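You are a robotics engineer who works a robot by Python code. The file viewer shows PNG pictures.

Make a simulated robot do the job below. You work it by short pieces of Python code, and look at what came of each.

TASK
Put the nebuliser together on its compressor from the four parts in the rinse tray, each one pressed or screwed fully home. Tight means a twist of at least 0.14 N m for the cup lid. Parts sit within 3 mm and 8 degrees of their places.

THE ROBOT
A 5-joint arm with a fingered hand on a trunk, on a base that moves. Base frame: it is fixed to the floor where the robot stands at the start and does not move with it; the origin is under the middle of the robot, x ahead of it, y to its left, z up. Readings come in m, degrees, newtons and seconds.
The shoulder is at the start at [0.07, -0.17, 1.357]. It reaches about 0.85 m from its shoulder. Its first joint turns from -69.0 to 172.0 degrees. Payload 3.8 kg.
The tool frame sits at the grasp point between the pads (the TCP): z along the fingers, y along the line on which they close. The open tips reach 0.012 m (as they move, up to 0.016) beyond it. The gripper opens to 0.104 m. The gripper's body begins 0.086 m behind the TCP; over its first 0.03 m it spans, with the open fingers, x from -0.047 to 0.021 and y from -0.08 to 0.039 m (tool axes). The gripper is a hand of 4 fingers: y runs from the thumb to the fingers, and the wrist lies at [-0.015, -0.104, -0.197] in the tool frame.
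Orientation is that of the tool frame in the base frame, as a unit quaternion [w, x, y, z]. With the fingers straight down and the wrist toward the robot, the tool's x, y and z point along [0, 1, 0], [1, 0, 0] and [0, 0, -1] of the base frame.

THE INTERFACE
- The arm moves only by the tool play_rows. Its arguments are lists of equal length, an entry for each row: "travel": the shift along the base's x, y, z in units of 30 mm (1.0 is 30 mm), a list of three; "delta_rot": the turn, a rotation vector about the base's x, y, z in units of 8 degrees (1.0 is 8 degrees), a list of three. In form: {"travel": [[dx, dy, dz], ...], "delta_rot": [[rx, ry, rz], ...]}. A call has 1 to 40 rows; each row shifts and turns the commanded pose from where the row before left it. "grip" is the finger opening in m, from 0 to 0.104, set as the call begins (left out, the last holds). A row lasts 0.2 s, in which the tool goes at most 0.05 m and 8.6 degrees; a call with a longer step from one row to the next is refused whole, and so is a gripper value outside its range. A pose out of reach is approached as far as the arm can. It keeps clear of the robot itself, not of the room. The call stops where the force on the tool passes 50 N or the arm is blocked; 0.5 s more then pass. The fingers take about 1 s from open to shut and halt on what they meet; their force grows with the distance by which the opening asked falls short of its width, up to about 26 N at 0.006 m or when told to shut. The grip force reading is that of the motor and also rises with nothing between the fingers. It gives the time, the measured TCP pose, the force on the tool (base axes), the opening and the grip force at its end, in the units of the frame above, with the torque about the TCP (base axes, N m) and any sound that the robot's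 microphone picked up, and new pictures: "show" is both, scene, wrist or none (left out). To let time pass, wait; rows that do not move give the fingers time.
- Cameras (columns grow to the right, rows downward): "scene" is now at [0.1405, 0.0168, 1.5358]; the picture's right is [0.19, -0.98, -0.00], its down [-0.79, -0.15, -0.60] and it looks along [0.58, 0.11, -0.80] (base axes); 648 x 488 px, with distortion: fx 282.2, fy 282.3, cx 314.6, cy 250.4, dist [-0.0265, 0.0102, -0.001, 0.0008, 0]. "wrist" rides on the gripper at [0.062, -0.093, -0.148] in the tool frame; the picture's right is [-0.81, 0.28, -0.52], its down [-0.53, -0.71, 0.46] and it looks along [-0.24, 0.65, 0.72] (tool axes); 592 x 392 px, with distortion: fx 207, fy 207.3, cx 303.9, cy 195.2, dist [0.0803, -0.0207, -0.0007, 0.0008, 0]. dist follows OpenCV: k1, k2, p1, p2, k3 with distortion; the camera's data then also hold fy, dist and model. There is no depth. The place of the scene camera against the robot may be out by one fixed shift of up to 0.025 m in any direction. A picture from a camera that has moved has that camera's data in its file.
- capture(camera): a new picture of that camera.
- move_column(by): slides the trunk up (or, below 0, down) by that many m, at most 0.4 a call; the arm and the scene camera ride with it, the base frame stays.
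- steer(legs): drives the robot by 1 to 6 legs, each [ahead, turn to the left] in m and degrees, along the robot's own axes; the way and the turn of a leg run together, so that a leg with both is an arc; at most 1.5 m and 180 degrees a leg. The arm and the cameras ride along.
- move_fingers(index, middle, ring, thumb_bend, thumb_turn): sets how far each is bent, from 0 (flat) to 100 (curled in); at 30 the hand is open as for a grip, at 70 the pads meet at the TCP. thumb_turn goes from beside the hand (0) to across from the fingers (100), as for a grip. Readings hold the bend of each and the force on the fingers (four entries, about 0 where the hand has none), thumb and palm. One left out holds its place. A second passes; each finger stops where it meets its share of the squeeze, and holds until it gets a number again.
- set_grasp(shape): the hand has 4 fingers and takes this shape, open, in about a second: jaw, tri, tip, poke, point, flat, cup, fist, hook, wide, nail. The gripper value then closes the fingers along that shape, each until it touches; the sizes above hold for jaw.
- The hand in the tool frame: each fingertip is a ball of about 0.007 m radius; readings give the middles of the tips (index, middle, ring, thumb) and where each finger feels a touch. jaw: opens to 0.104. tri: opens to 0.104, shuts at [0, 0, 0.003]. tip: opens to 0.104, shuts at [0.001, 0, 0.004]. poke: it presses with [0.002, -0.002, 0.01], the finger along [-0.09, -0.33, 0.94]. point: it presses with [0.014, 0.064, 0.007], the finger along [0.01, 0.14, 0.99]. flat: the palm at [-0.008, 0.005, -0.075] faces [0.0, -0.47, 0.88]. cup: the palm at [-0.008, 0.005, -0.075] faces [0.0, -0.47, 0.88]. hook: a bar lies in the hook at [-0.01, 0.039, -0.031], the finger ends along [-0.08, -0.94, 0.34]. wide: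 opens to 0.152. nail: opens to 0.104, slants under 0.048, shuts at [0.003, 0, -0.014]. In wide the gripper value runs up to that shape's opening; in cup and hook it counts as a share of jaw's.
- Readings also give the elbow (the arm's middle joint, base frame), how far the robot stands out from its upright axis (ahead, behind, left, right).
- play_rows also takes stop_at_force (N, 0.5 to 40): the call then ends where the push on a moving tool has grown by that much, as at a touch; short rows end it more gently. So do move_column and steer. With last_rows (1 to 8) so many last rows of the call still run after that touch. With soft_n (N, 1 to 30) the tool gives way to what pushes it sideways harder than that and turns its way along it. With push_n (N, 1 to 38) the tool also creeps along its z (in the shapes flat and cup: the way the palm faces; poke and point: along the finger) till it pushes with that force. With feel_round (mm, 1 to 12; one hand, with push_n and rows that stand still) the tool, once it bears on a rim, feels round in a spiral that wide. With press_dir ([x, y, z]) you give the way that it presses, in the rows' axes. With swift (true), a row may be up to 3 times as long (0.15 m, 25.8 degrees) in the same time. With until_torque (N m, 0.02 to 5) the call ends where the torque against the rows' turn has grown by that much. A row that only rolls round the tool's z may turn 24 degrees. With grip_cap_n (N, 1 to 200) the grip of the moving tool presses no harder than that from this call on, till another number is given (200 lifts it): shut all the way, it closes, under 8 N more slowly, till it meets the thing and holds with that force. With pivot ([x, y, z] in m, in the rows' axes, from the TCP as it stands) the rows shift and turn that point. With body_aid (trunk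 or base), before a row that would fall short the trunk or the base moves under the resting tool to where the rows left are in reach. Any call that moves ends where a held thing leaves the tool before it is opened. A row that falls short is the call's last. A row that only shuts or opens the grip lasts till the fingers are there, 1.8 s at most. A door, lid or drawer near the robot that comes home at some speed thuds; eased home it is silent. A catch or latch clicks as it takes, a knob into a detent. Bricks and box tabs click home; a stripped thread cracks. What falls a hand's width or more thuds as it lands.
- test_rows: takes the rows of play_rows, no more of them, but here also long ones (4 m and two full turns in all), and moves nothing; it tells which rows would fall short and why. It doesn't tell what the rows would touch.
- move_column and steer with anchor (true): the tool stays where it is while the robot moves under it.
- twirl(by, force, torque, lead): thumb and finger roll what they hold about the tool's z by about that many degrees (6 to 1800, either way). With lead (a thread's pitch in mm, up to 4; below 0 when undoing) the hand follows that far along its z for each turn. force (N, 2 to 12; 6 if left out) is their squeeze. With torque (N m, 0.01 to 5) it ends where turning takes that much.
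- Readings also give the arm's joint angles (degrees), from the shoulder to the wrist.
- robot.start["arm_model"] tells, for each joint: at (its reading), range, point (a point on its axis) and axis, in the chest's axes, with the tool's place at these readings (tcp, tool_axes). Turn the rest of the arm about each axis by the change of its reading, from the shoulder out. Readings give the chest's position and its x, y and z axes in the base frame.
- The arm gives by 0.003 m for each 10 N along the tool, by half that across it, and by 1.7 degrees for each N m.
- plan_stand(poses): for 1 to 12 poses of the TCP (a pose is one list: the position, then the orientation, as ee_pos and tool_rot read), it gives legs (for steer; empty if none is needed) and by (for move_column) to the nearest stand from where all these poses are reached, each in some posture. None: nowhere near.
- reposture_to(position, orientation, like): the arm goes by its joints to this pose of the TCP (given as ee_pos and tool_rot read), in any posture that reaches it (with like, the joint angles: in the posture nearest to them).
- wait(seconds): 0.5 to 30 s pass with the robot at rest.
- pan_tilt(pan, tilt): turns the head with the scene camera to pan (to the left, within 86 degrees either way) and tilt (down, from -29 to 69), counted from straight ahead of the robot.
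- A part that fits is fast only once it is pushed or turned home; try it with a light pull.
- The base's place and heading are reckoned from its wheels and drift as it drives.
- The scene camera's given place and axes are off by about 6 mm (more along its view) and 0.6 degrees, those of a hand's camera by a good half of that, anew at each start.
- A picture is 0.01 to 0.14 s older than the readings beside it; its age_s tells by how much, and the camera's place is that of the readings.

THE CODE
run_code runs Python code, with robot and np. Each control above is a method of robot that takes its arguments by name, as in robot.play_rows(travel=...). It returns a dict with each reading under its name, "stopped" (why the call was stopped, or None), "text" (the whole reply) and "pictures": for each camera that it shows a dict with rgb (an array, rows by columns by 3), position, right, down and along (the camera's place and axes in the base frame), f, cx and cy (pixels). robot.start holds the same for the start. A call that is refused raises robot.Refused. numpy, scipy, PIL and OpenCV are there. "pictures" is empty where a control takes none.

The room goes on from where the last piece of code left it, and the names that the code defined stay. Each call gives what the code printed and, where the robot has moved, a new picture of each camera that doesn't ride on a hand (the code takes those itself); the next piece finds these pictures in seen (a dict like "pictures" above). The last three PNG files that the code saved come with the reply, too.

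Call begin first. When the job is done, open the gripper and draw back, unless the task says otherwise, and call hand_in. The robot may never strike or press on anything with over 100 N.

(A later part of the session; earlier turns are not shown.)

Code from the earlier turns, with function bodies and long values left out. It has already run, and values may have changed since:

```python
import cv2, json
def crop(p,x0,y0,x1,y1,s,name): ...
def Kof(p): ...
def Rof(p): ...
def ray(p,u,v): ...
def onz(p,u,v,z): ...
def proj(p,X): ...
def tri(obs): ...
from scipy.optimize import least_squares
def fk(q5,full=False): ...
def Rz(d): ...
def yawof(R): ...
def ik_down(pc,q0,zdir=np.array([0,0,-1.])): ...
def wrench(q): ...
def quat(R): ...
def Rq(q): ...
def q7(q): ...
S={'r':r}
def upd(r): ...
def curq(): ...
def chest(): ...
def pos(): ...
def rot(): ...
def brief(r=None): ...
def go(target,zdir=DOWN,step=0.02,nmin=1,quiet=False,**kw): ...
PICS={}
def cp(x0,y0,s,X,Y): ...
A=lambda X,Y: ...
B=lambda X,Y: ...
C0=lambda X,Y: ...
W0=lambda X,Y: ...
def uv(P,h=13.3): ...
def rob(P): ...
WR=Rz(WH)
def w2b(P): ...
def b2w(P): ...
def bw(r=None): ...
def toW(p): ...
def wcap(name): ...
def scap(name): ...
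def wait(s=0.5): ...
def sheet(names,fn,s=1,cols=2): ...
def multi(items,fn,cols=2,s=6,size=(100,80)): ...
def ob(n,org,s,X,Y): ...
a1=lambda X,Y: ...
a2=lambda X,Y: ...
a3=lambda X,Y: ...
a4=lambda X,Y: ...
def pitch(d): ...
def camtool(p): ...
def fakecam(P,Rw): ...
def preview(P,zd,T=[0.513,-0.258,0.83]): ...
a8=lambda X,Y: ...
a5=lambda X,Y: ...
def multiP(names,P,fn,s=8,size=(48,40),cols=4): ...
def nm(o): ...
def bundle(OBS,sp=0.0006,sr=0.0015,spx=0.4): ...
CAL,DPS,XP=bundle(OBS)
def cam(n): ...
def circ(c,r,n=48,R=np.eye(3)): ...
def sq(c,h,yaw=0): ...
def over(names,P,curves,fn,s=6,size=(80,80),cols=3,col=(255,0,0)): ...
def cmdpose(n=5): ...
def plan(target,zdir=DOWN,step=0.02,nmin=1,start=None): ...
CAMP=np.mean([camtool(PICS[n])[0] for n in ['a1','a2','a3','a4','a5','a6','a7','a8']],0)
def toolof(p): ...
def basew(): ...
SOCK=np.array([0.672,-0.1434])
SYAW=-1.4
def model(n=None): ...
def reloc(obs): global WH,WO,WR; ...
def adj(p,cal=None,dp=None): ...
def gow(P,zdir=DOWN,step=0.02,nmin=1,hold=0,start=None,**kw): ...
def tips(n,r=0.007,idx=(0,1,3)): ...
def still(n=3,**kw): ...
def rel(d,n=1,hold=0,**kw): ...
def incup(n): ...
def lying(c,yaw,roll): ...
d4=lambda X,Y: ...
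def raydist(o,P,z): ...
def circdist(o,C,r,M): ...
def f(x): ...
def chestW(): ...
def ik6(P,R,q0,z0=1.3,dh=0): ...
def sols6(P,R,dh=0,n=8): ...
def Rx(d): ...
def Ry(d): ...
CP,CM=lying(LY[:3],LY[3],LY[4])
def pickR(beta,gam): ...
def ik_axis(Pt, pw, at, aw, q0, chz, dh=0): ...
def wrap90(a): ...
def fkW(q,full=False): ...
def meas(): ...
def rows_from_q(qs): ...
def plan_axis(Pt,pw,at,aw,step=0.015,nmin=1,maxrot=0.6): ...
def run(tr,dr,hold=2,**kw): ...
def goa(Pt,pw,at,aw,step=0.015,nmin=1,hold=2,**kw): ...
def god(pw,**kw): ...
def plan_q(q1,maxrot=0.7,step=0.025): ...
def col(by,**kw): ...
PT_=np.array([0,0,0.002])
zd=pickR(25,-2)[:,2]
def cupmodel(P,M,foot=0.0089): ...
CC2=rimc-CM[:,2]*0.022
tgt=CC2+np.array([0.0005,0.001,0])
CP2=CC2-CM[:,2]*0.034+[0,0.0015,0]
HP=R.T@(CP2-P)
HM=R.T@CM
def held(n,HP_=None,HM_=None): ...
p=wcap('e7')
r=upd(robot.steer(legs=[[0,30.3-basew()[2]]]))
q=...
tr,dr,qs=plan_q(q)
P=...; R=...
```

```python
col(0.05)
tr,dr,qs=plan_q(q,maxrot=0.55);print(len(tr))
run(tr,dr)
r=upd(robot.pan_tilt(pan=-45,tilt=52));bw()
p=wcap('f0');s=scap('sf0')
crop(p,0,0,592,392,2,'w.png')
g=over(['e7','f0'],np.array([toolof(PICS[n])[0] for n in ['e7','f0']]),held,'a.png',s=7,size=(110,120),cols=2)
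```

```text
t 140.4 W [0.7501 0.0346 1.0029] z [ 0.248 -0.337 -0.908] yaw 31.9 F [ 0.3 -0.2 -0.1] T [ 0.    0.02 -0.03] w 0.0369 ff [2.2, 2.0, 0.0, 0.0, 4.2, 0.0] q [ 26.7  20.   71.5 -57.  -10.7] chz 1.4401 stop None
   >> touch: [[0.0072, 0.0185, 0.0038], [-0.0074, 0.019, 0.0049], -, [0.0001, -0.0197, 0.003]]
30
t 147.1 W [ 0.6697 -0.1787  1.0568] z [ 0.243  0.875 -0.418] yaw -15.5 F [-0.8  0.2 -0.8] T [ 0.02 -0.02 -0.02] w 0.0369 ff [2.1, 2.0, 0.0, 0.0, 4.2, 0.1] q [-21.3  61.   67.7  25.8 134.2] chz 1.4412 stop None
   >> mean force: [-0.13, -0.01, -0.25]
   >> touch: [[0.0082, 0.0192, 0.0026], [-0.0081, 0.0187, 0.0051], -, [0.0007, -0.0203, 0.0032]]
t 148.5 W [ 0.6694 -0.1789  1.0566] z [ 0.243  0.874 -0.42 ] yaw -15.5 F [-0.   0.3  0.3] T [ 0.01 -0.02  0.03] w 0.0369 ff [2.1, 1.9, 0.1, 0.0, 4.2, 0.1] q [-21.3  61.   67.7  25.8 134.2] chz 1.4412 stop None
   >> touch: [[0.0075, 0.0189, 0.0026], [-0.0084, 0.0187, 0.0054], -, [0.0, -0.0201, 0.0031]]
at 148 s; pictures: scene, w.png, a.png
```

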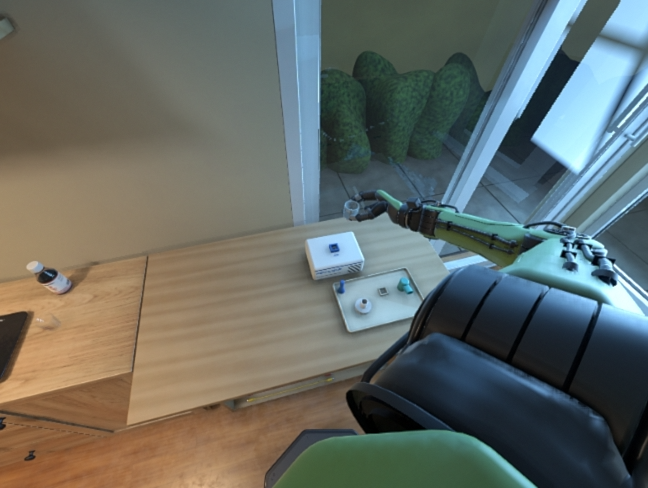

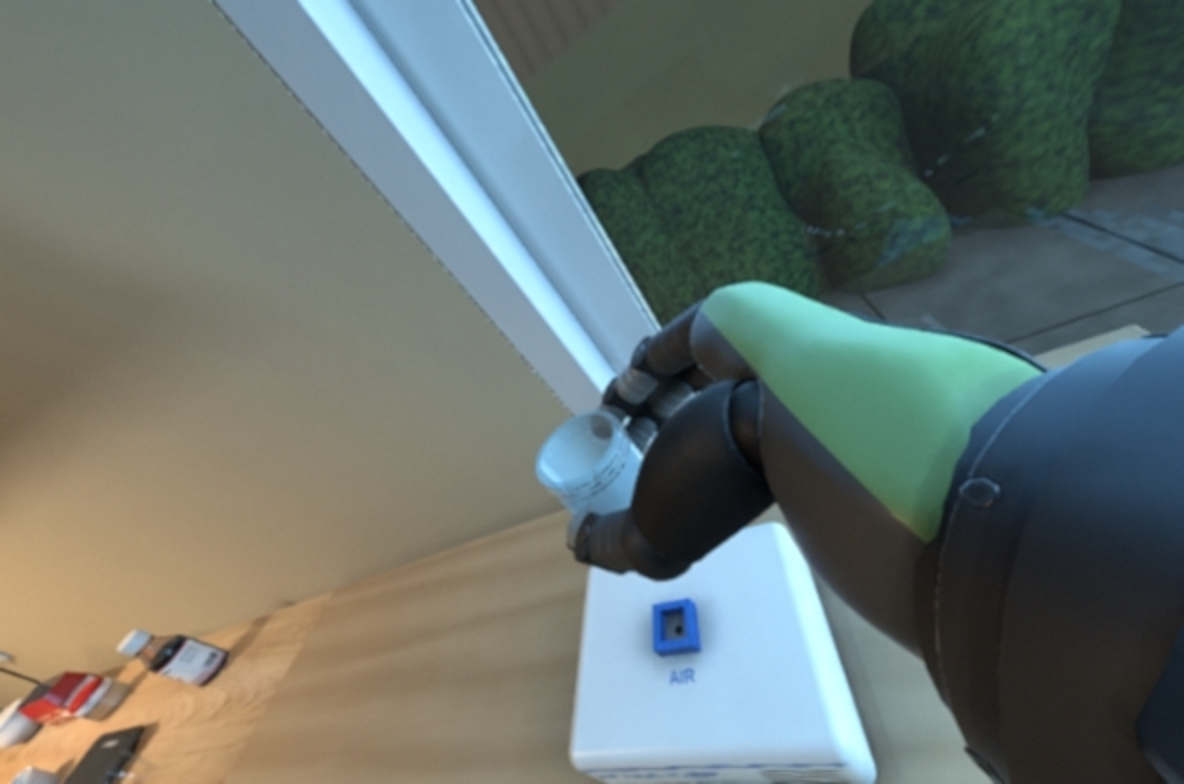

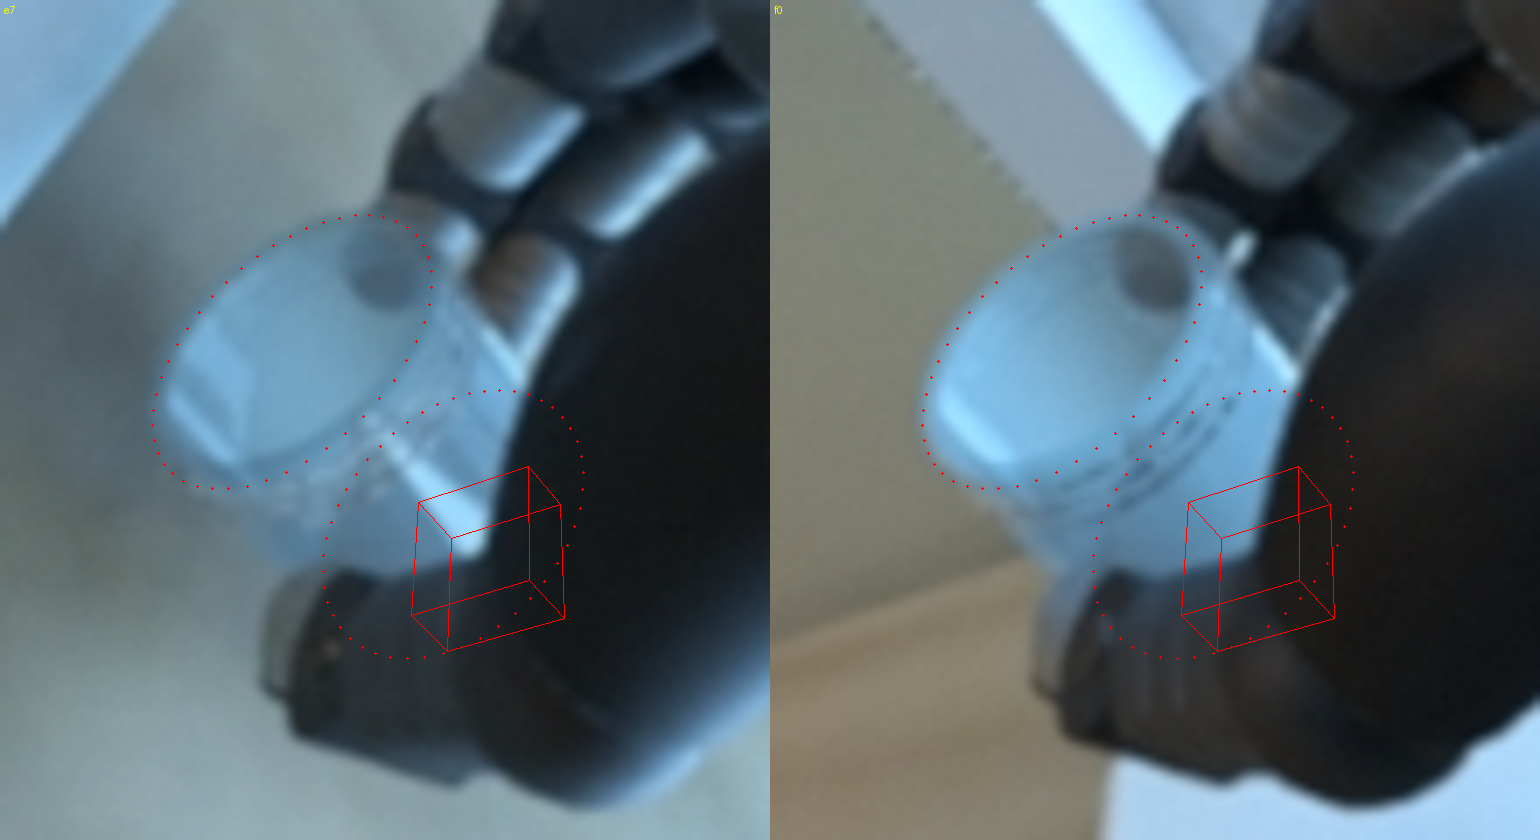

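```python
UP=np.array([0,0,1.])
def gocup(pw,**kw): return goa(HP,pw,HM[:,2],UP,**kw)
col(-0.06);wait();wcap('f1')
gocup((0.645,-0.215,0.95),step=0.01,hold=4);wcap('f2')
col(-0.03);wait();wcap('f3')
sheet(['f0','f1','f2','f3'],'a.png',1.3)
```

```text
t 149.8 W [ 0.6712 -0.1775  0.9971] z [ 0.242  0.875 -0.419] yaw -15.4 F [-0.1 -0.3 -0.2] T [-0.01  0.01 -0.02] w 0.0369 ff [2.2, 2.0, 0.0, 0.0, 4.1, 0.0] q [-21.3  60.9  67.7  25.8 134.1] chz 1.3844 stop None
   >> touch: [[0.0083, 0.0192, 0.0026], [-0.0079, 0.0193, 0.0061], -, [0.0, -0.0203, 0.0029]]
t 152.2 W [ 0.6433 -0.2197  0.9876] z [ 0.173  0.891 -0.419] yaw -11.0 F [-0.5  0.4 -0.7] T [0.   0.   0.01] w 0.0369 ff [2.1, 2.0, 0.0, 0.0, 4.3, 0.0] q [-23.7  62.1  58.9  39.4 133.8] chz 1.38 stop None
   >> mean force: [-0.02, -0.2, 0.01]
   >> touch: [[0.0087, 0.0197, 0.0035], [-0.0077, 0.0193, 0.005], -, [0.0, -0.02, 0.0027]]
t 153.3 W [ 0.6459 -0.2205  0.9585] z [ 0.177  0.891 -0.419] yaw -11.2 F [ 0.3  0.1 -0.5] T [-0.04  0.02 -0.03] w 0.0369 ff [2.1, 1.9, 0.0, 0.0, 4.2, 0.0] q [-23.6  62.   58.9  39.2 133.6] chz 1.3505 stop None
   >> touch: [[0.0069, 0.0182, 0.002], [-0.0088, 0.0192, 0.0052], -, [0.0003, -0.0199, 0.0023]]
at 154 s; pictures: scene, a.png
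```

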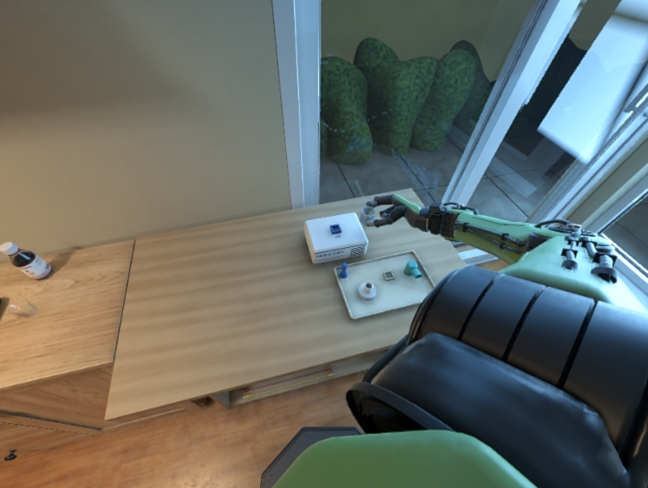

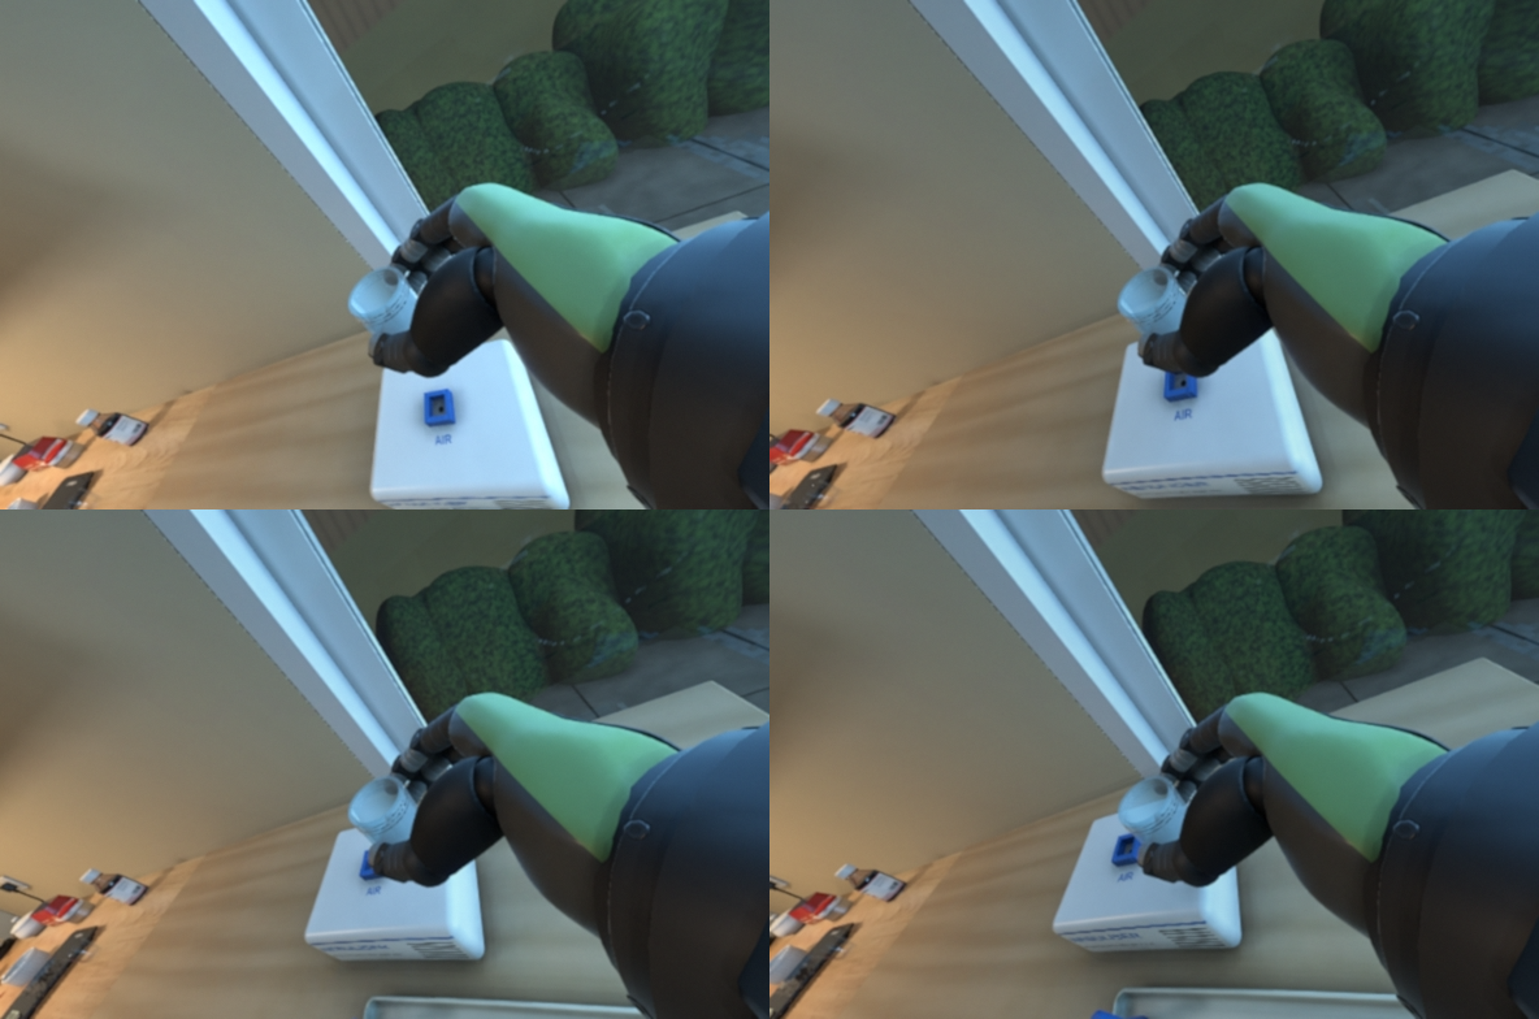

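```python
gocup((0.70,-0.215,0.925),step=0.01,hold=4);wcap('f4')
gocup((0.715,-0.16,0.925),step=0.01,hold=4);wcap('f5')
g=over(['f0','f3','f4','f5'],[*SOCK,0.895],model(),'a.png',s=10,size=(64,56),cols=2)
```

```text
t 155.8 W [ 0.6982 -0.2169  0.9641] z [ 0.355  0.834 -0.423] yaw -23.1 F [-0.8  0.6  0. ] T [0.01 0.02 0.04] w 0.0369 ff [2.1, 2.0, 0.0, 0.0, 4.2, 0.0] q [-17.6  60.3  61.5  23.9 136.1] chz 1.3505 stop None
   >> mean force: [-0.09, 0.12, -0.26]
   >> touch: [[0.0083, 0.0195, 0.0028], [-0.0085, 0.0198, 0.0049], -, [0.0002, -0.0197, 0.0028]]
t 158.1 W [ 0.7137 -0.1628  0.9651] z [ 0.413  0.807 -0.422] yaw -27.1 F [-0.7 -0.7 -0.2] T [0.   0.   0.02] w 0.0369 ff [2.2, 2.1, 0.0, 0.0, 4.2, 0.0] q [-14.7  56.7  71.8   8.8 133.7] chz 1.3505 stop None
   >> mean force: [0.16, -0.04, 0.03]
   >> touch: [[0.0083, 0.0194, 0.0024], [-0.0077, 0.0193, 0.0044], -, [-0.0003, -0.0204, 0.0034]]
at 158 s; pictures: scene, a.png
```

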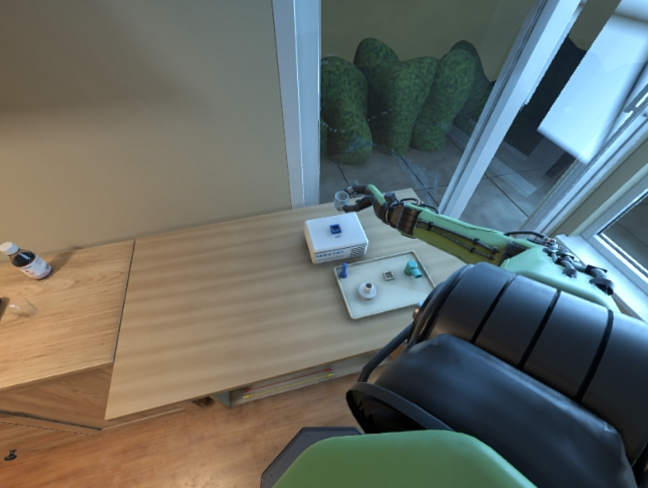

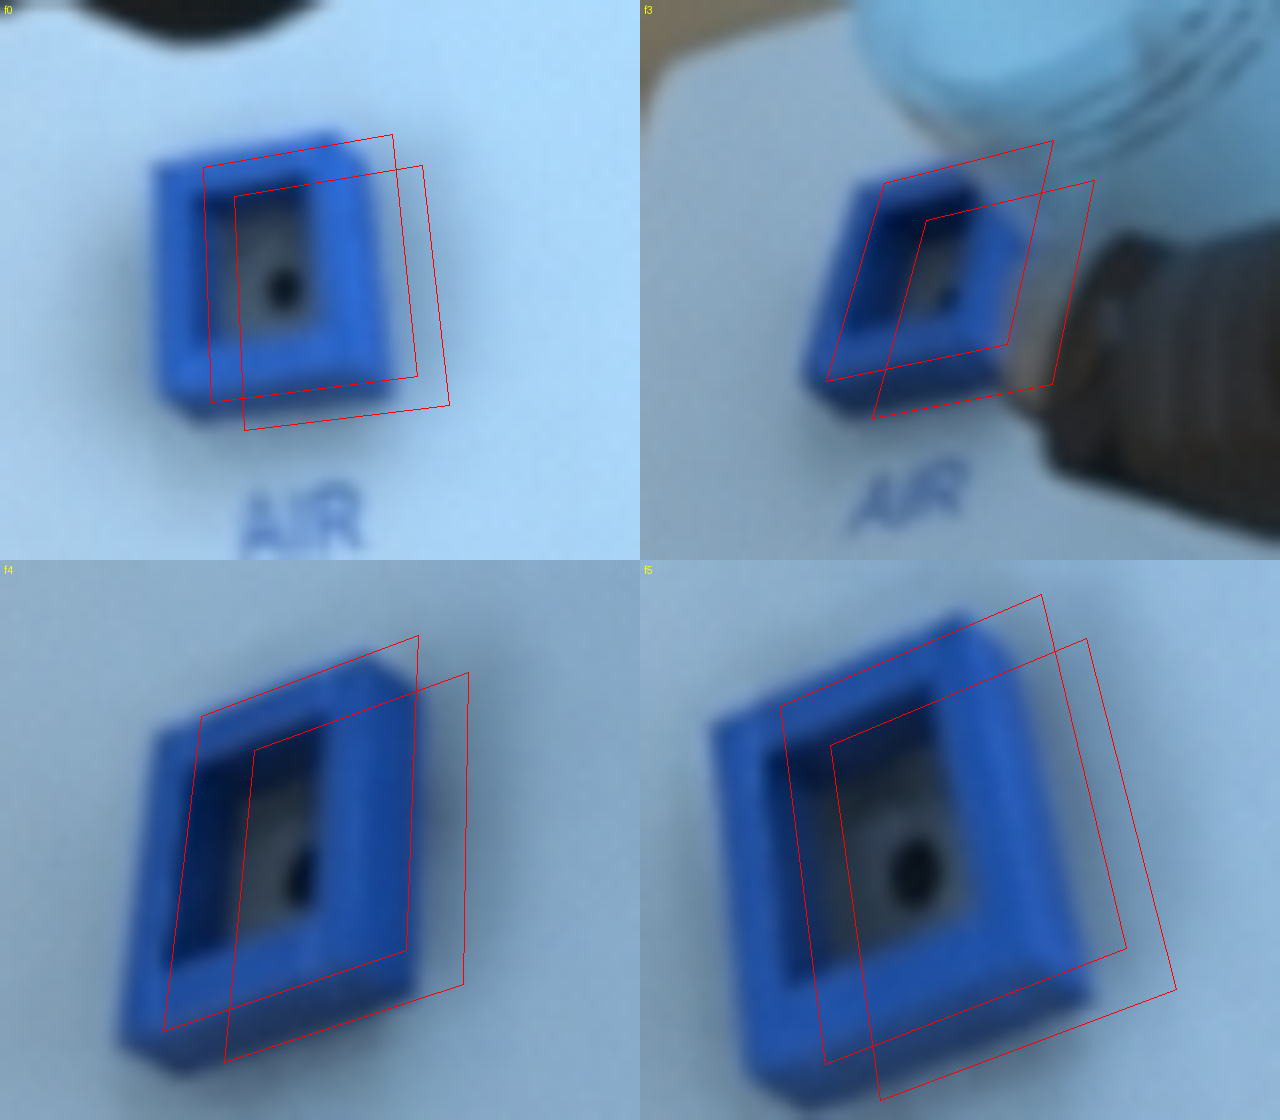

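```python
from scipy.ndimage import map_coordinates, gaussian_filter, label
from scipy.spatial import ConvexHull
def box8(x,y,yaw,h,zt,zb): return np.vstack([sq([x,y,zt],h,yaw)[:4],sq([x,y,zb],h,yaw)[:4]])
def sock_edges(n,par=None):
    c=cam(n); im=PICS[n]['rgb'].astype(float); B=box8(*(par or (*SOCK,SYAW,0.014,0.9005,0.891)))
    q=proj(c,B); hull=ConvexHull(q); v=hull.vertices
    blue=(im[...,2]-im[...,0]>45)&(im[...,0]<0.5*im[...,2])|(im.sum(2)<150)&(im[...,2]>1.3*im[...,0])
    lab,k=label(blue); cen=q[v].mean(0); best=None
    for i in range(1,k+1):
        yy,xx=np.nonzero(lab==i)
        if len(xx)<0.3*hull.volume or len(xx)>2*hull.volume: continue
        h2=ConvexHull(np.c_[xx,yy]); pts=np.c_[xx,yy][h2.vertices]; m=cv2.moments(pts.astype(np.float32)); cc=np.array([m['m10'],m['m01']])/m['m00']
        if best is None or np.linalg.norm(cc-cen)<np.linalg.norm(best-cen): best=cc
    m=cv2.moments(q[v].astype(np.float32)); sh=best-np.array([m['m10'],m['m01']])/m['m00']
    I=gaussian_filter(0.6*im[...,0]+0.4*im[...,1],0.5); out=[]
    for a,b in zip(v,np.roll(v,-1)):
        L=np.linalg.norm(q[a]-q[b])
        if L<5: continue
        for t in np.linspace(2/L,1-2/L,int(min(8,max(2,L/3)))):
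            X=B[a]+(B[b]-B[a])*t; p0=proj(c,X)[0]; tg=proj(c,X+(B[b]-B[a])*0.01)[0]-p0; tg/=np.linalg.norm(tg); nn=np.array([tg[1],-tg[0]])
            if nn@(p0-cen)<0: nn=-nn
            s=np.arange(-2.5,2.51,0.1); pp=p0+sh+s[:,None]*nn
            pr=map_coordinates(I,[pp[:,1],pp[:,0]],order=3,mode='nearest'); gr=np.gradient(pr); i=np.argmax(gr)
            if 0<i<len(s)-1: out.append((a,b,pp[i]))
    return out
ST={'a1':'A','a2':'A','a3':'A','a5':'A','a6':'A','a8':'A','b0':'B','b1':'B','c0':'C','c1':'C','c2':'C','d1':'C','e0':'E','f0':'F','f4':'F','f5':'F'}
ED={}
for n in ST:
    try: ED[n]=sock_edges(n); print(n,len(ED[n]),end='; ')
    except Exception as e: print(n,'fail',e)
def und(c,uv):
    return cv2.undistortPointsIter(np.array(uv,float).reshape(-1,1,2),Kof(c),np.array(c['dist']),None,None,(3,50,1e-9))[:,0]
UN={n:und(PICS[n],[e[2] for e in ED[n]]) for n in ED}
def edge_res(c,n,B):
    Xc=(B-c['position'])@Rof(c); q=Xc[:,:2]/Xc[:,2:]; a=q[[e[0] for e in ED[n]]]; b=q[[e[1] for e in ED[n]]]
    t=(b-a)/np.linalg.norm(b-a,axis=1)[:,None]; d=UN[n]-a
    return (t[:,1]*d[:,0]-t[:,0]*d[:,1])*207
def calib(ims,sp=0.0005,sr=0.0015,fix=None):
    sts=sorted({ST[n] for n in ims})
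    def f(x):
        cal=x[:6]; h,zt,zb,eb=x[6:10]; sp_=x[10:10+3*len(sts)].reshape(-1,3); dps=x[10+3*len(sts):].reshape(-1,6)
        res=[cal[:3]/0.003,cal[3:]/0.005,(dps[:,:3]/sp).ravel(),(dps[:,3:]/sr).ravel(),[eb/0.3]]
        for i,n in enumerate(ims):
            s=sp_[sts.index(ST[n])]; res.append((edge_res(adj(PICS[n],cal,dps[i]),n,box8(*s,h,zt,zb))-eb)/0.4)
        return np.concatenate(res)
    x0=np.r_[CAL,0.014,0.9005,0.891,0,np.tile([*SOCK,SYAW],len(sts)),np.zeros(6*len(ims))]
    xs=np.r_[[.001]*9,0.1,np.tile([.001,.001,1],len(sts)),[.001]*6*len(ims)]
    s=least_squares(f,x0,x_scale=xs,loss='soft_l1'); sd=np.sqrt(np.diag(np.linalg.inv(s.jac.T@s.jac)))
    print('cal',s.x[:6],'sd',sd[:6]);print('size',s.x[6:10],sd[6:10],'rms',np.sqrt(np.mean(s.fun**2)))
    sp_=dict(zip(sts,s.x[10:10+3*len(sts)].reshape(-1,3))); print(sp_)
    dps=dict(zip(ims,s.x[10+3*len(sts):].reshape(-1,6)))
    for k,v in dps.items(): print(k,v)
    return s.x[:6],s.x[6:10],sp_,dps
res=calib(list(ED))
```

```text
a1 16; a2 24; a3 34; a5 13; a6 36; a8 29; b0 16; b1 27; c0 14; c1 32; c2 32; d1 36; e0 37; f0 27; f4 35; f5 36; cal [ 0.     -0.0003 -0.0006 -0.0064  0.0027 -0.0023] sd [0.001  0.0013 0.0013 0.0034 0.0034 0.0027]
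size [ 0.0143  0.9004  0.89   -0.1795] [0.0001 0.0012 0.0012 0.092 ] rms 0.6858888653594595
{'A': array([ 0.6727, -0.1411, -1.7555]), 'B': array([ 0.6734, -0.1418, -1.8925]), 'C': array([ 0.6741, -0.1397, -1.4198]), 'E': array([ 0.6737, -0.1399, -1.1623]), 'F': array([ 0.6749, -0.1341, -1.1555])}
a1 [-0.0001 -0.     -0.0001 -0.0001  0.0002 -0.0001]
a2 [ 0.0002  0.0004 -0.      0.0007 -0.0004  0.0005]
a3 [ 0.0001 -0.0001  0.0007 -0.0002 -0.0007 -0.    ]
a5 [-0.0001 -0.0001 -0.0003 -0.0005  0.0011 -0.0003]
a6 [-0.0002  0.0002  0.0004  0.0011 -0.0009  0.0011]
a8 [ 0.0001 -0.0003 -0.0002 -0.0003  0.0005 -0.0012]
b0 [ 0.     -0.0004  0.0001 -0.0009 -0.0003 -0.001 ]
b1 [-0.      0.0004  0.0001  0.0007 -0.0001  0.0009]
c0 [ 0.0001  0.0005  0.      0.001  -0.0005  0.0013]
c1 [-0.0003 -0.0009 -0.0004 -0.0014  0.001  -0.0003]
c2 [ 0.0007 -0.0004 -0.0001 -0.0008 -0.0009 -0.0001]
d1 [-0.0003  0.0007 -0.0004  0.0008  0.0007  0.0004]
e0 [-0.      0.      0.0002  0.0001 -0.0003  0.    ]
f0 [-0.0002  0.     -0.0002 -0.0002  0.0009  0.0003]
f4 [ 0.0002  0.0002  0.0005  0.0009 -0.0006 -0.0001]
f5 [ 0.     -0.0002 -0.     -0.0004 -0.     -0.0002]
at 158 s; pictures: none, as the robot has not moved
```

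```python
CAL_old=CAL.copy(); CAL,SZ,SP,dps=res; DPS.update(dps)
def circ_edges(n,C,r,M,angles,chan,sign,rng_=3.0,sh=(0,0)):
    c=cam(n); im=PICS[n]['rgb'].astype(float); I=gaussian_filter(im@np.array(chan,float),0.6); out=[]; cen=proj(c,C)[0]
    for a in np.radians(angles):
        X=lambda a:C+M@[r*np.cos(a),r*np.sin(a),0]
        p0=proj(c,X(a))[0]; tg=proj(c,X(a+0.01))[0]-p0; tg/=np.linalg.norm(tg); nn=np.array([tg[1],-tg[0]])
        if nn@(p0-cen)<0: nn=-nn
        s=np.arange(-rng_,rng_+.01,0.1); pp=p0+np.array(sh)+s[:,None]*nn
        gr=np.gradient(map_coordinates(I,[pp[:,1],pp[:,0]],order=3,mode='nearest'))*sign; i=np.argmax(gr)
        if 0<i<len(s)-1: out.append(pp[i])
    return np.array(out)
P,R=toolof(PICS['f0']); Mw=R@HM; Cw=P+R@HP+Mw[:,2]*0.056
qq=proj(cam('f0'),circ(Cw,0.02,36,Mw)); cen=proj(cam('f0'),Cw)[0]
ang=[i*10 for i in range(36) if (qq[i]-cen)@np.array([-0.8,-0.6])>-4 and qq[i][0]<298]
E=circ_edges('f0',Cw,0.0203,Mw,ang,[0,0,1],-1); print(len(E))
def f(x):
    C=P+R@x[:3]; q=proj(cam('f0'),circ(C,x[3],720,Mw)); cc=proj(cam('f0'),C)[0]; r_=[]
    for e in E:
        d=np.linalg.norm(q-e,axis=1); i=d.argmin(); r_.append(d[i]*np.sign(np.linalg.norm(e-cc)-np.linalg.norm(q[i]-cc))/0.3)
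    ax0=x[:3]-HM[:,2]*x[0]/HM[0,2]
    return np.r_[r_,(ax0[1]+0.0005)/0.0005,(ax0[2]-0.0035)/0.001,(x[3]-0.0202)/0.0003]
s=least_squares(f,np.r_[HP+HM[:,2]*0.056,0.0202],x_scale=0.001,diff_step=None,jac='3-point');print(s.x,HP+HM[:,2]*0.056,s.fun.round(1))
HP_old=HP.copy(); HP=s.x[:3]-HM[:,2]*0.056; print(HP)
g=over(['e6','f0'],np.array([toolof(PICS[n])[0] for n in ['e6','f0']]),lambda n:held(n)+tips(n),'a.png',s=8,size=(96,110),cols=2)
```

```text
15
[ 0.0194 -0.0007 -0.0055  0.0205] [ 0.0179 -0.0005 -0.0048] [-1.  -0.5 -0.5 -0.6 -0.3 -0.9 -0.3 -0.3  0.7  0.4  0.5  0.2 -0.6  0.2
  2.7 -0.3  0.   0.9]
[-0.0314 -0.0006  0.0181]
at 158 s; pictures: a.png
```

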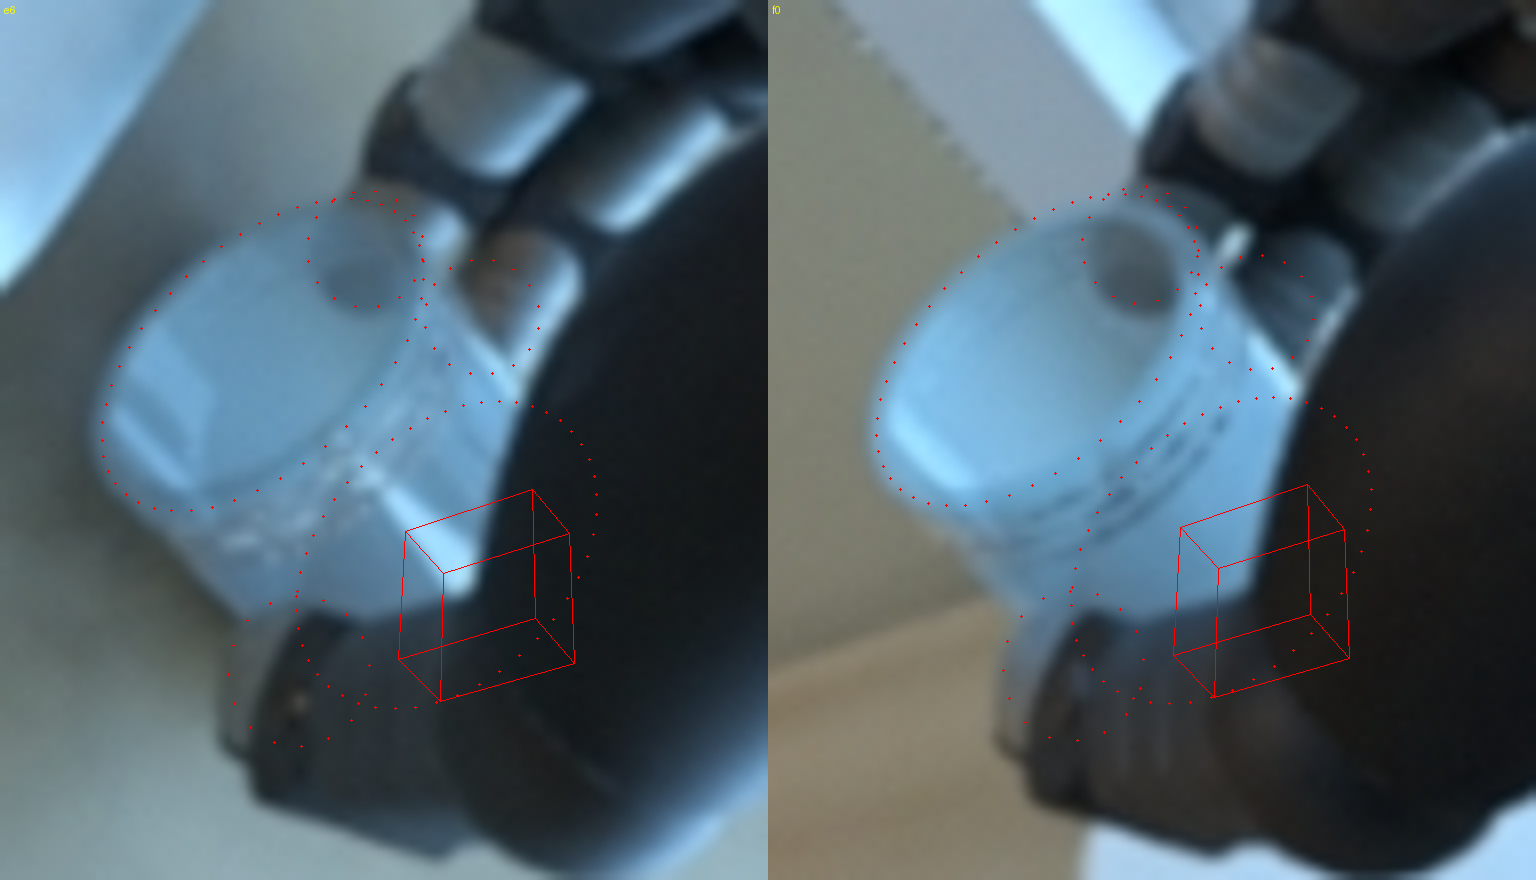

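```python
SOCK=SP['F'][:2].copy(); SYAW=-1.3
def footyaw(R): 
    fx=(R@HM)[:,0]; return wrap90(np.degrees(np.arctan2(fx[1],fx[0])))
for chz in (1.30,1.31,1.32,1.33):
    q,e,p_,R_,pts=ik_axis(HP,np.array([*SOCK,0.90]),HM[:,2],UP,curq(),chz);print(chz,q.round(1),footyaw(R_))
def footnow(name='_m'):
    p=wcap(name); P,R=toolof(p); f=P+R@HP; print('foot',f,'axis',(R@HM[:,2]).round(3),'yaw %.1f'%footyaw(R),'err mm',((f[:2]-SOCK)*1000).round(1)); return f
gocup((*SOCK,0.935),step=0.01,hold=4); footnow()
```

```text
1.3 [-21.7  62.8  77.   17.3 135.8] 0.33209172268235676
1.31 [-21.   60.8  76.7  15.8 134.4] -1.3300874152845594
1.32 [-20.2  58.9  76.3  14.6 133. ] -2.8976305852089226
1.33 [-19.3  56.9  75.7  13.6 131.6] -4.3601487320412815
t 159.9 W [ 0.6743 -0.1387  0.972 ] z [ 0.262  0.87  -0.417] yaw -16.7 F [-0.1  0.5  0.1] T [-0.01  0.03  0.  ] w 0.0369 ff [2.2, 2.0, 0.0, 0.0, 4.2, 0.0] q [-20.7  60.   75.9  16.3 133.7] chz 1.3505 stop None
   >> mean force: [0.03, 0.06, 0.14]
   >> touch: [[0.0079, 0.0196, 0.003], [-0.0078, 0.019, 0.005], -, [0.0001, -0.0203, 0.0034]]
foot [ 0.6759 -0.1353  0.9359] axis [-0.002 -0.002  1.   ] yaw -1.6 err mm [ 1.  -1.2]
at 160 s; pictures: scene
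```

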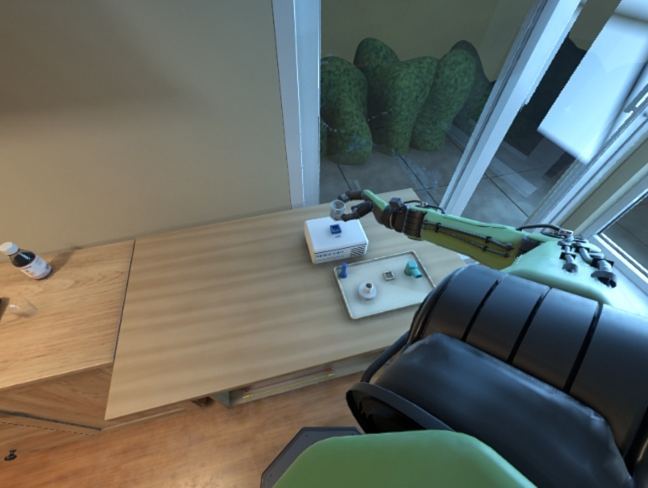

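```python
col(-0.029);wait();footnow()
gocup((*SOCK,0.904),hold=4); footnow('f6')
s=scap('sf6'); u,v=proj(s,[*SOCK,0.91])[0]
crop(s,int(u)-30,int(v)-35,int(u)+45,int(v)+25,14,'b.png')
g=over(['f6'],toolof(PICS['f6'])[0],lambda n:held(n)+model()[4:],'a.png',s=6,size=(130,140),cols=1)
```

```text
t 160.9 W [ 0.6752 -0.1385  0.9444] z [ 0.261  0.869 -0.42 ] yaw -16.6 F [ 0.2 -0.5 -0.5] T [-0.01 -0.02  0.02] w 0.0369 ff [2.0, 2.0, 0.0, 0.0, 4.2, 0.0] q [-20.7  60.   76.   16.3 133.7] chz 1.323 stop None
   >> touch: [[0.0079, 0.0195, 0.0029], [-0.0079, 0.0188, 0.005], -, [-0.0001, -0.0205, 0.0036]]
foot [ 0.6746 -0.1348  0.9064] axis [-0.002 -0.     1.   ] yaw -1.5 err mm [-0.2 -0.8]
t 162.5 W [ 0.6752 -0.1366  0.9401] z [ 0.268  0.868 -0.418] yaw -17.1 F [-0.  -1.4 -0.5] T [0.   0.   0.01] w 0.0369 ff [1.9, 2.0, 0.1, 0.0, 4.2, 0.1] q [-20.4  59.3  76.   15.6 133.1] chz 1.323 stop None
   >> mean force: [0.04, -0.22, -0.31]
   >> touch: [[0.0079, 0.0191, 0.0027], [-0.008, 0.0187, 0.0053], -, [-0.0001, -0.0197, 0.003]]
foot [ 0.6758 -0.1342  0.9041] axis [-0.004 -0.001  1.   ] yaw -2.2 err mm [ 0.9 -0.2]
at 163 s; pictures: scene, b.png, a.png
```

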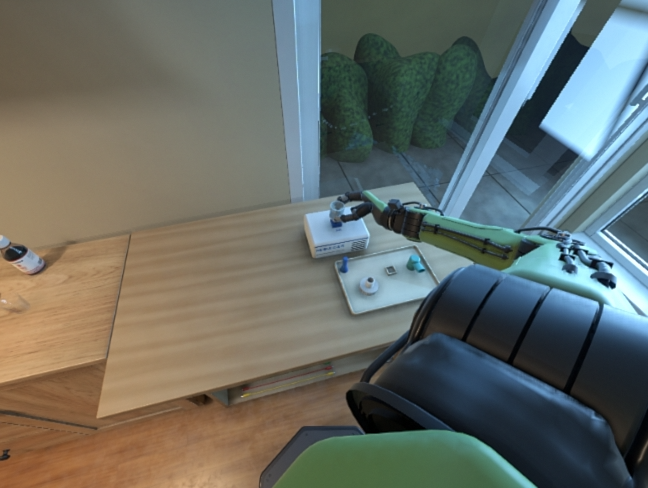

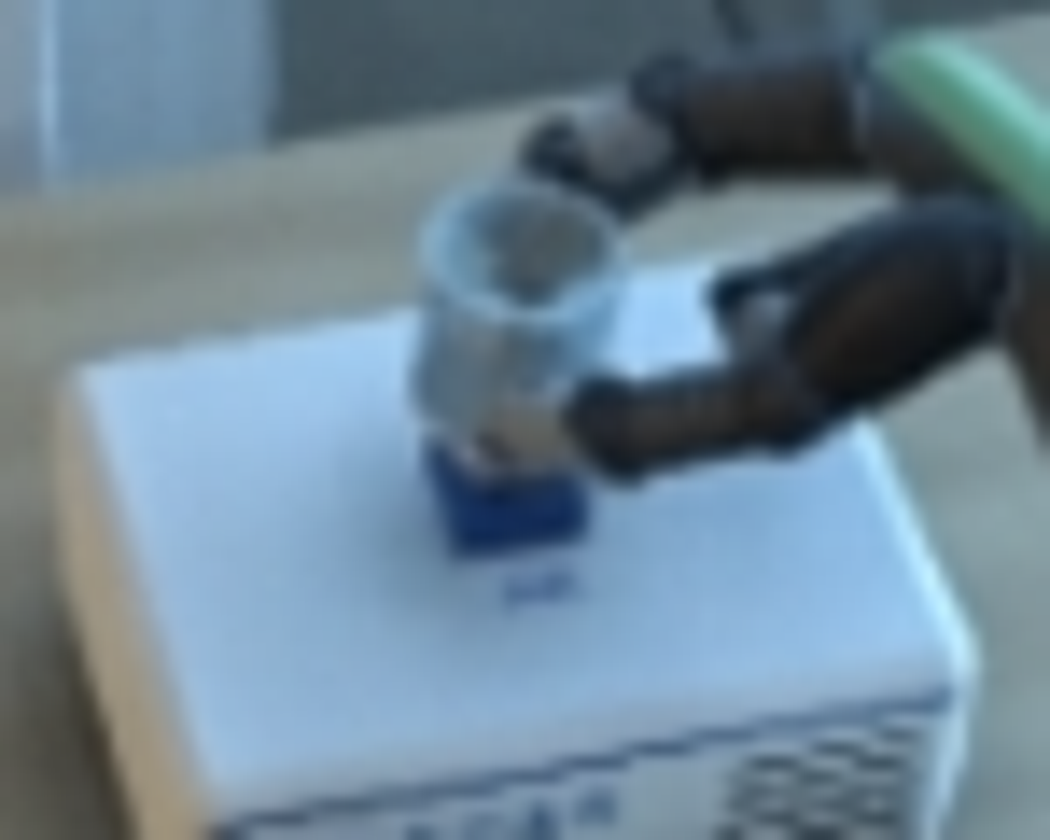

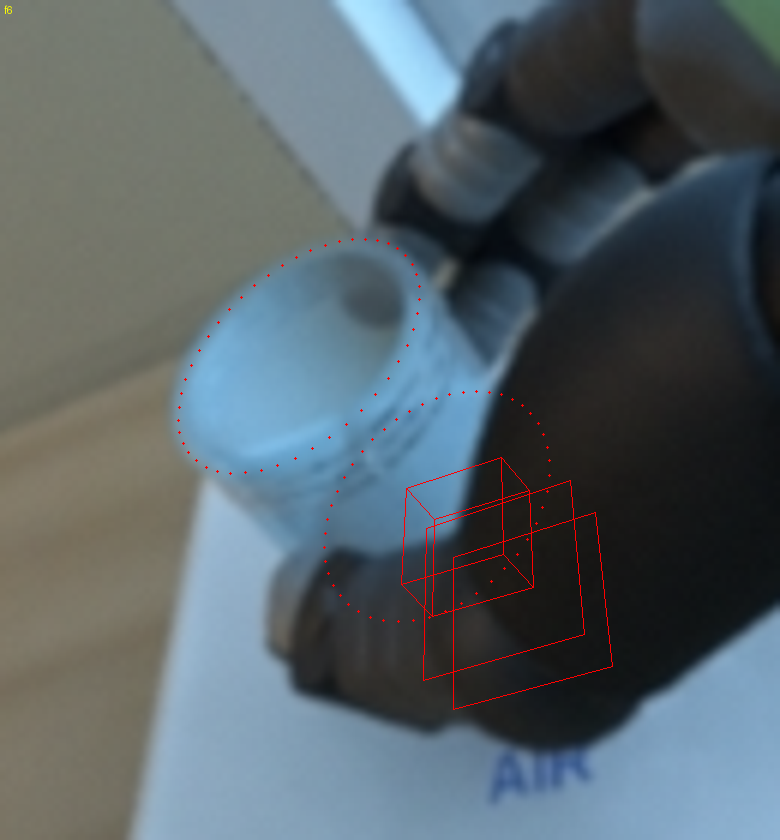

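```python
import re
def meanF(r):
    return WR.T@np.array(r['mean force']) if 'mean force' in r else None
def probe(name='_m'):
    r=wait(0.5); Fm=meanF(r); p=wcap(name); P,R=toolof(p); f=P+R@HP
    print('foot',f.round(4),'yaw %.1f'%footyaw(R),'F',Fm.round(2),'ff',r['finger forces'],'w',r['gripper_width'],r.get('touch'),[l for l in r['text'].split('\n') if 'sound' in l or 'heard' in l]); return Fm
for i in range(7):
    r=upd(robot.move_column(by=-0.002))
    if r['stopped'] or 'sound' in r['text']: print(r['text'])
    Fm=probe('f7')
    if np.linalg.norm(Fm)>1.5: break
g=over(['f6','f7'],np.array([toolof(PICS[n])[0] for n in ['f6','f7']]),lambda n:held(n)+model()[4:],'a.png',s=6,size=(120,140),cols=2)
```

```text
foot [ 0.6758 -0.1346  0.9022] yaw -2.1 F [-0.07 -0.28 -0.14] ff [2.1, 2.0, 0.0, 0.1, 4.1, 0.1] w 0.0369 [[0.0086, 0.0191, 0.0029], [-0.0083, 0.0188, 0.0054], None, [0.0001, -0.02, 0.0025]] []
foot [ 0.6742 -0.1346  0.899 ] yaw -2.2 F [ 0.35 -0.09 -0.02] ff [2.1, 2.0, 0.0, 0.0, 4.2, 0.0] w 0.0369 [[0.0071, 0.019, 0.0024], [-0.0079, 0.0195, 0.0045], None, [-0.0008, -0.02, 0.003]] []
foot [ 0.6749 -0.1342  0.8987] yaw -2.2 F [-0.03 -0.52  1.31] ff [2.3, 2.0, 0.0, 0.0, 4.2, 0.0] w 0.0369 [[0.0086, 0.0188, 0.0032], [-0.008, 0.0194, 0.0055], None, [0.0012, -0.0203, 0.0031]] []
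foot [ 0.675  -0.1348  0.8967] yaw -2.3 F [ 0.07 -0.77  3.4 ] ff [2.3, 2.0, 0.0, 0.0, 4.2, 0.0] w 0.037 [[0.008, 0.0188, 0.0021], [-0.0076, 0.0184, 0.0052], None, [0.0012, -0.0193, 0.003]] []
at 167 s; pictures: scene, a.png
```

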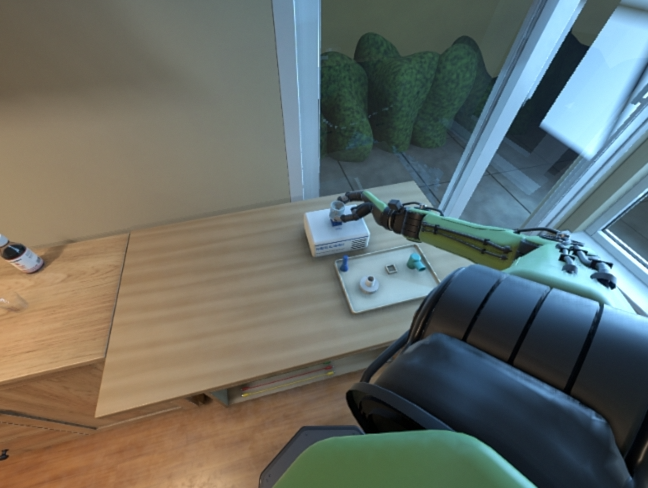

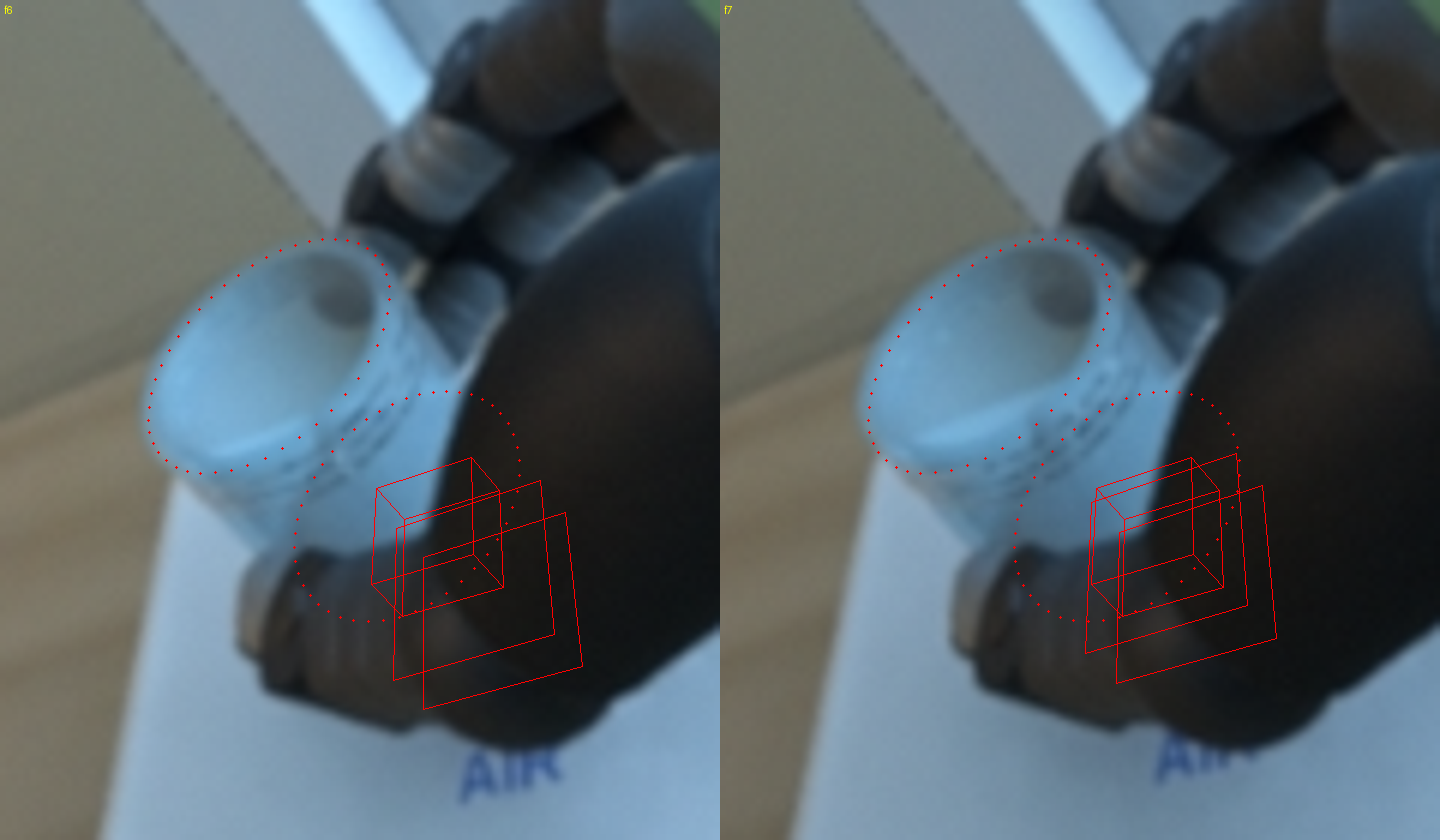

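```python
def wrench_avg(n=12):
    Fs=[];Ts=[]
    for i in range(n):
        r=wait(0.5); Fs.append(meanF(r)); Ts.append(WR.T@np.array(r['wrist_torque']))
    return np.mean(Fs,0),np.mean(Ts,0),np.array(Fs)
Fm,Tm,Fs=wrench_avg(14); P,R=meas(); f=P+R@HP
Tf=Tm-np.cross(f-P,Fm); print(Fm,Tm,'about foot',Tf,'contact offset mm',np.array([-Tf[1],Tf[0]])/Fm[2]*1000); print(Fs[:,2].round(1)); probe('f7')
```

```text
[ 0.0868 -0.8276  4.1414] [0.027  0.0158 0.0071] about foot [0.043  0.0212 0.0079] contact offset mm [-5.1236 10.3913]
[4.2 4.4 4.1 4.2 4.1 4.1 4.2 3.8 3.9 4.3 4.2 4.3 4.2 4. ]
foot [ 0.6749 -0.1345  0.8971] yaw -2.2 F [-0.13 -0.77  3.86] ff [2.4, 1.8, 0.0, 0.0, 4.2, 0.0] w 0.0339 [[0.0087, 0.0188, 0.0042], [-0.0082, 0.0187, 0.0056], None, [0.0004, -0.0192, 0.0041]] []
at 175 s; pictures: scene
```

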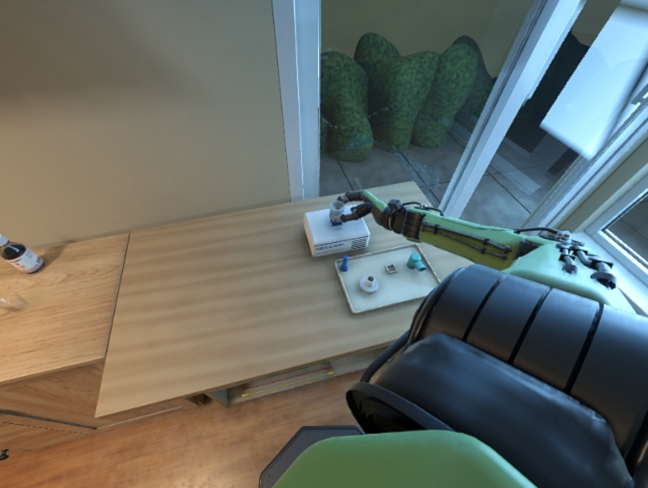

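```python
print(S['r']['fingertips'])
r=upd(robot.move_column(by=0.005));probe('f8');print(S['r']['fingertips'])
g=over(['f6','f7','f8'],np.array([toolof(PICS[n])[0] for n in ['f6','f7','f8']]),lambda n:held(n),'a.png',s=6,size=(85,110),cols=3)
```

```text
[[0.0092, 0.0245, 0.0038], [-0.0084, 0.0244, 0.0039], [-0.0253, -0.0047, -0.0637], [0.0002, -0.0261, 0.0035]]
foot [ 0.6754 -0.1349  0.9005] yaw -1.9 F [ 0.11 -0.16 -0.39] ff [2.2, 1.6, 0.0, 0.0, 3.8, 0.1] w 0.0338 [[0.0074, 0.0186, 0.0034], [-0.0078, 0.0184, 0.0062], None, [-0.0012, -0.0201, 0.0032]] []
[[0.0086, 0.0246, 0.0034], [-0.0085, 0.0251, 0.0043], [-0.0253, -0.0047, -0.0637], [-0.0008, -0.0257, 0.0024]]
at 176 s; pictures: scene, a.png
```

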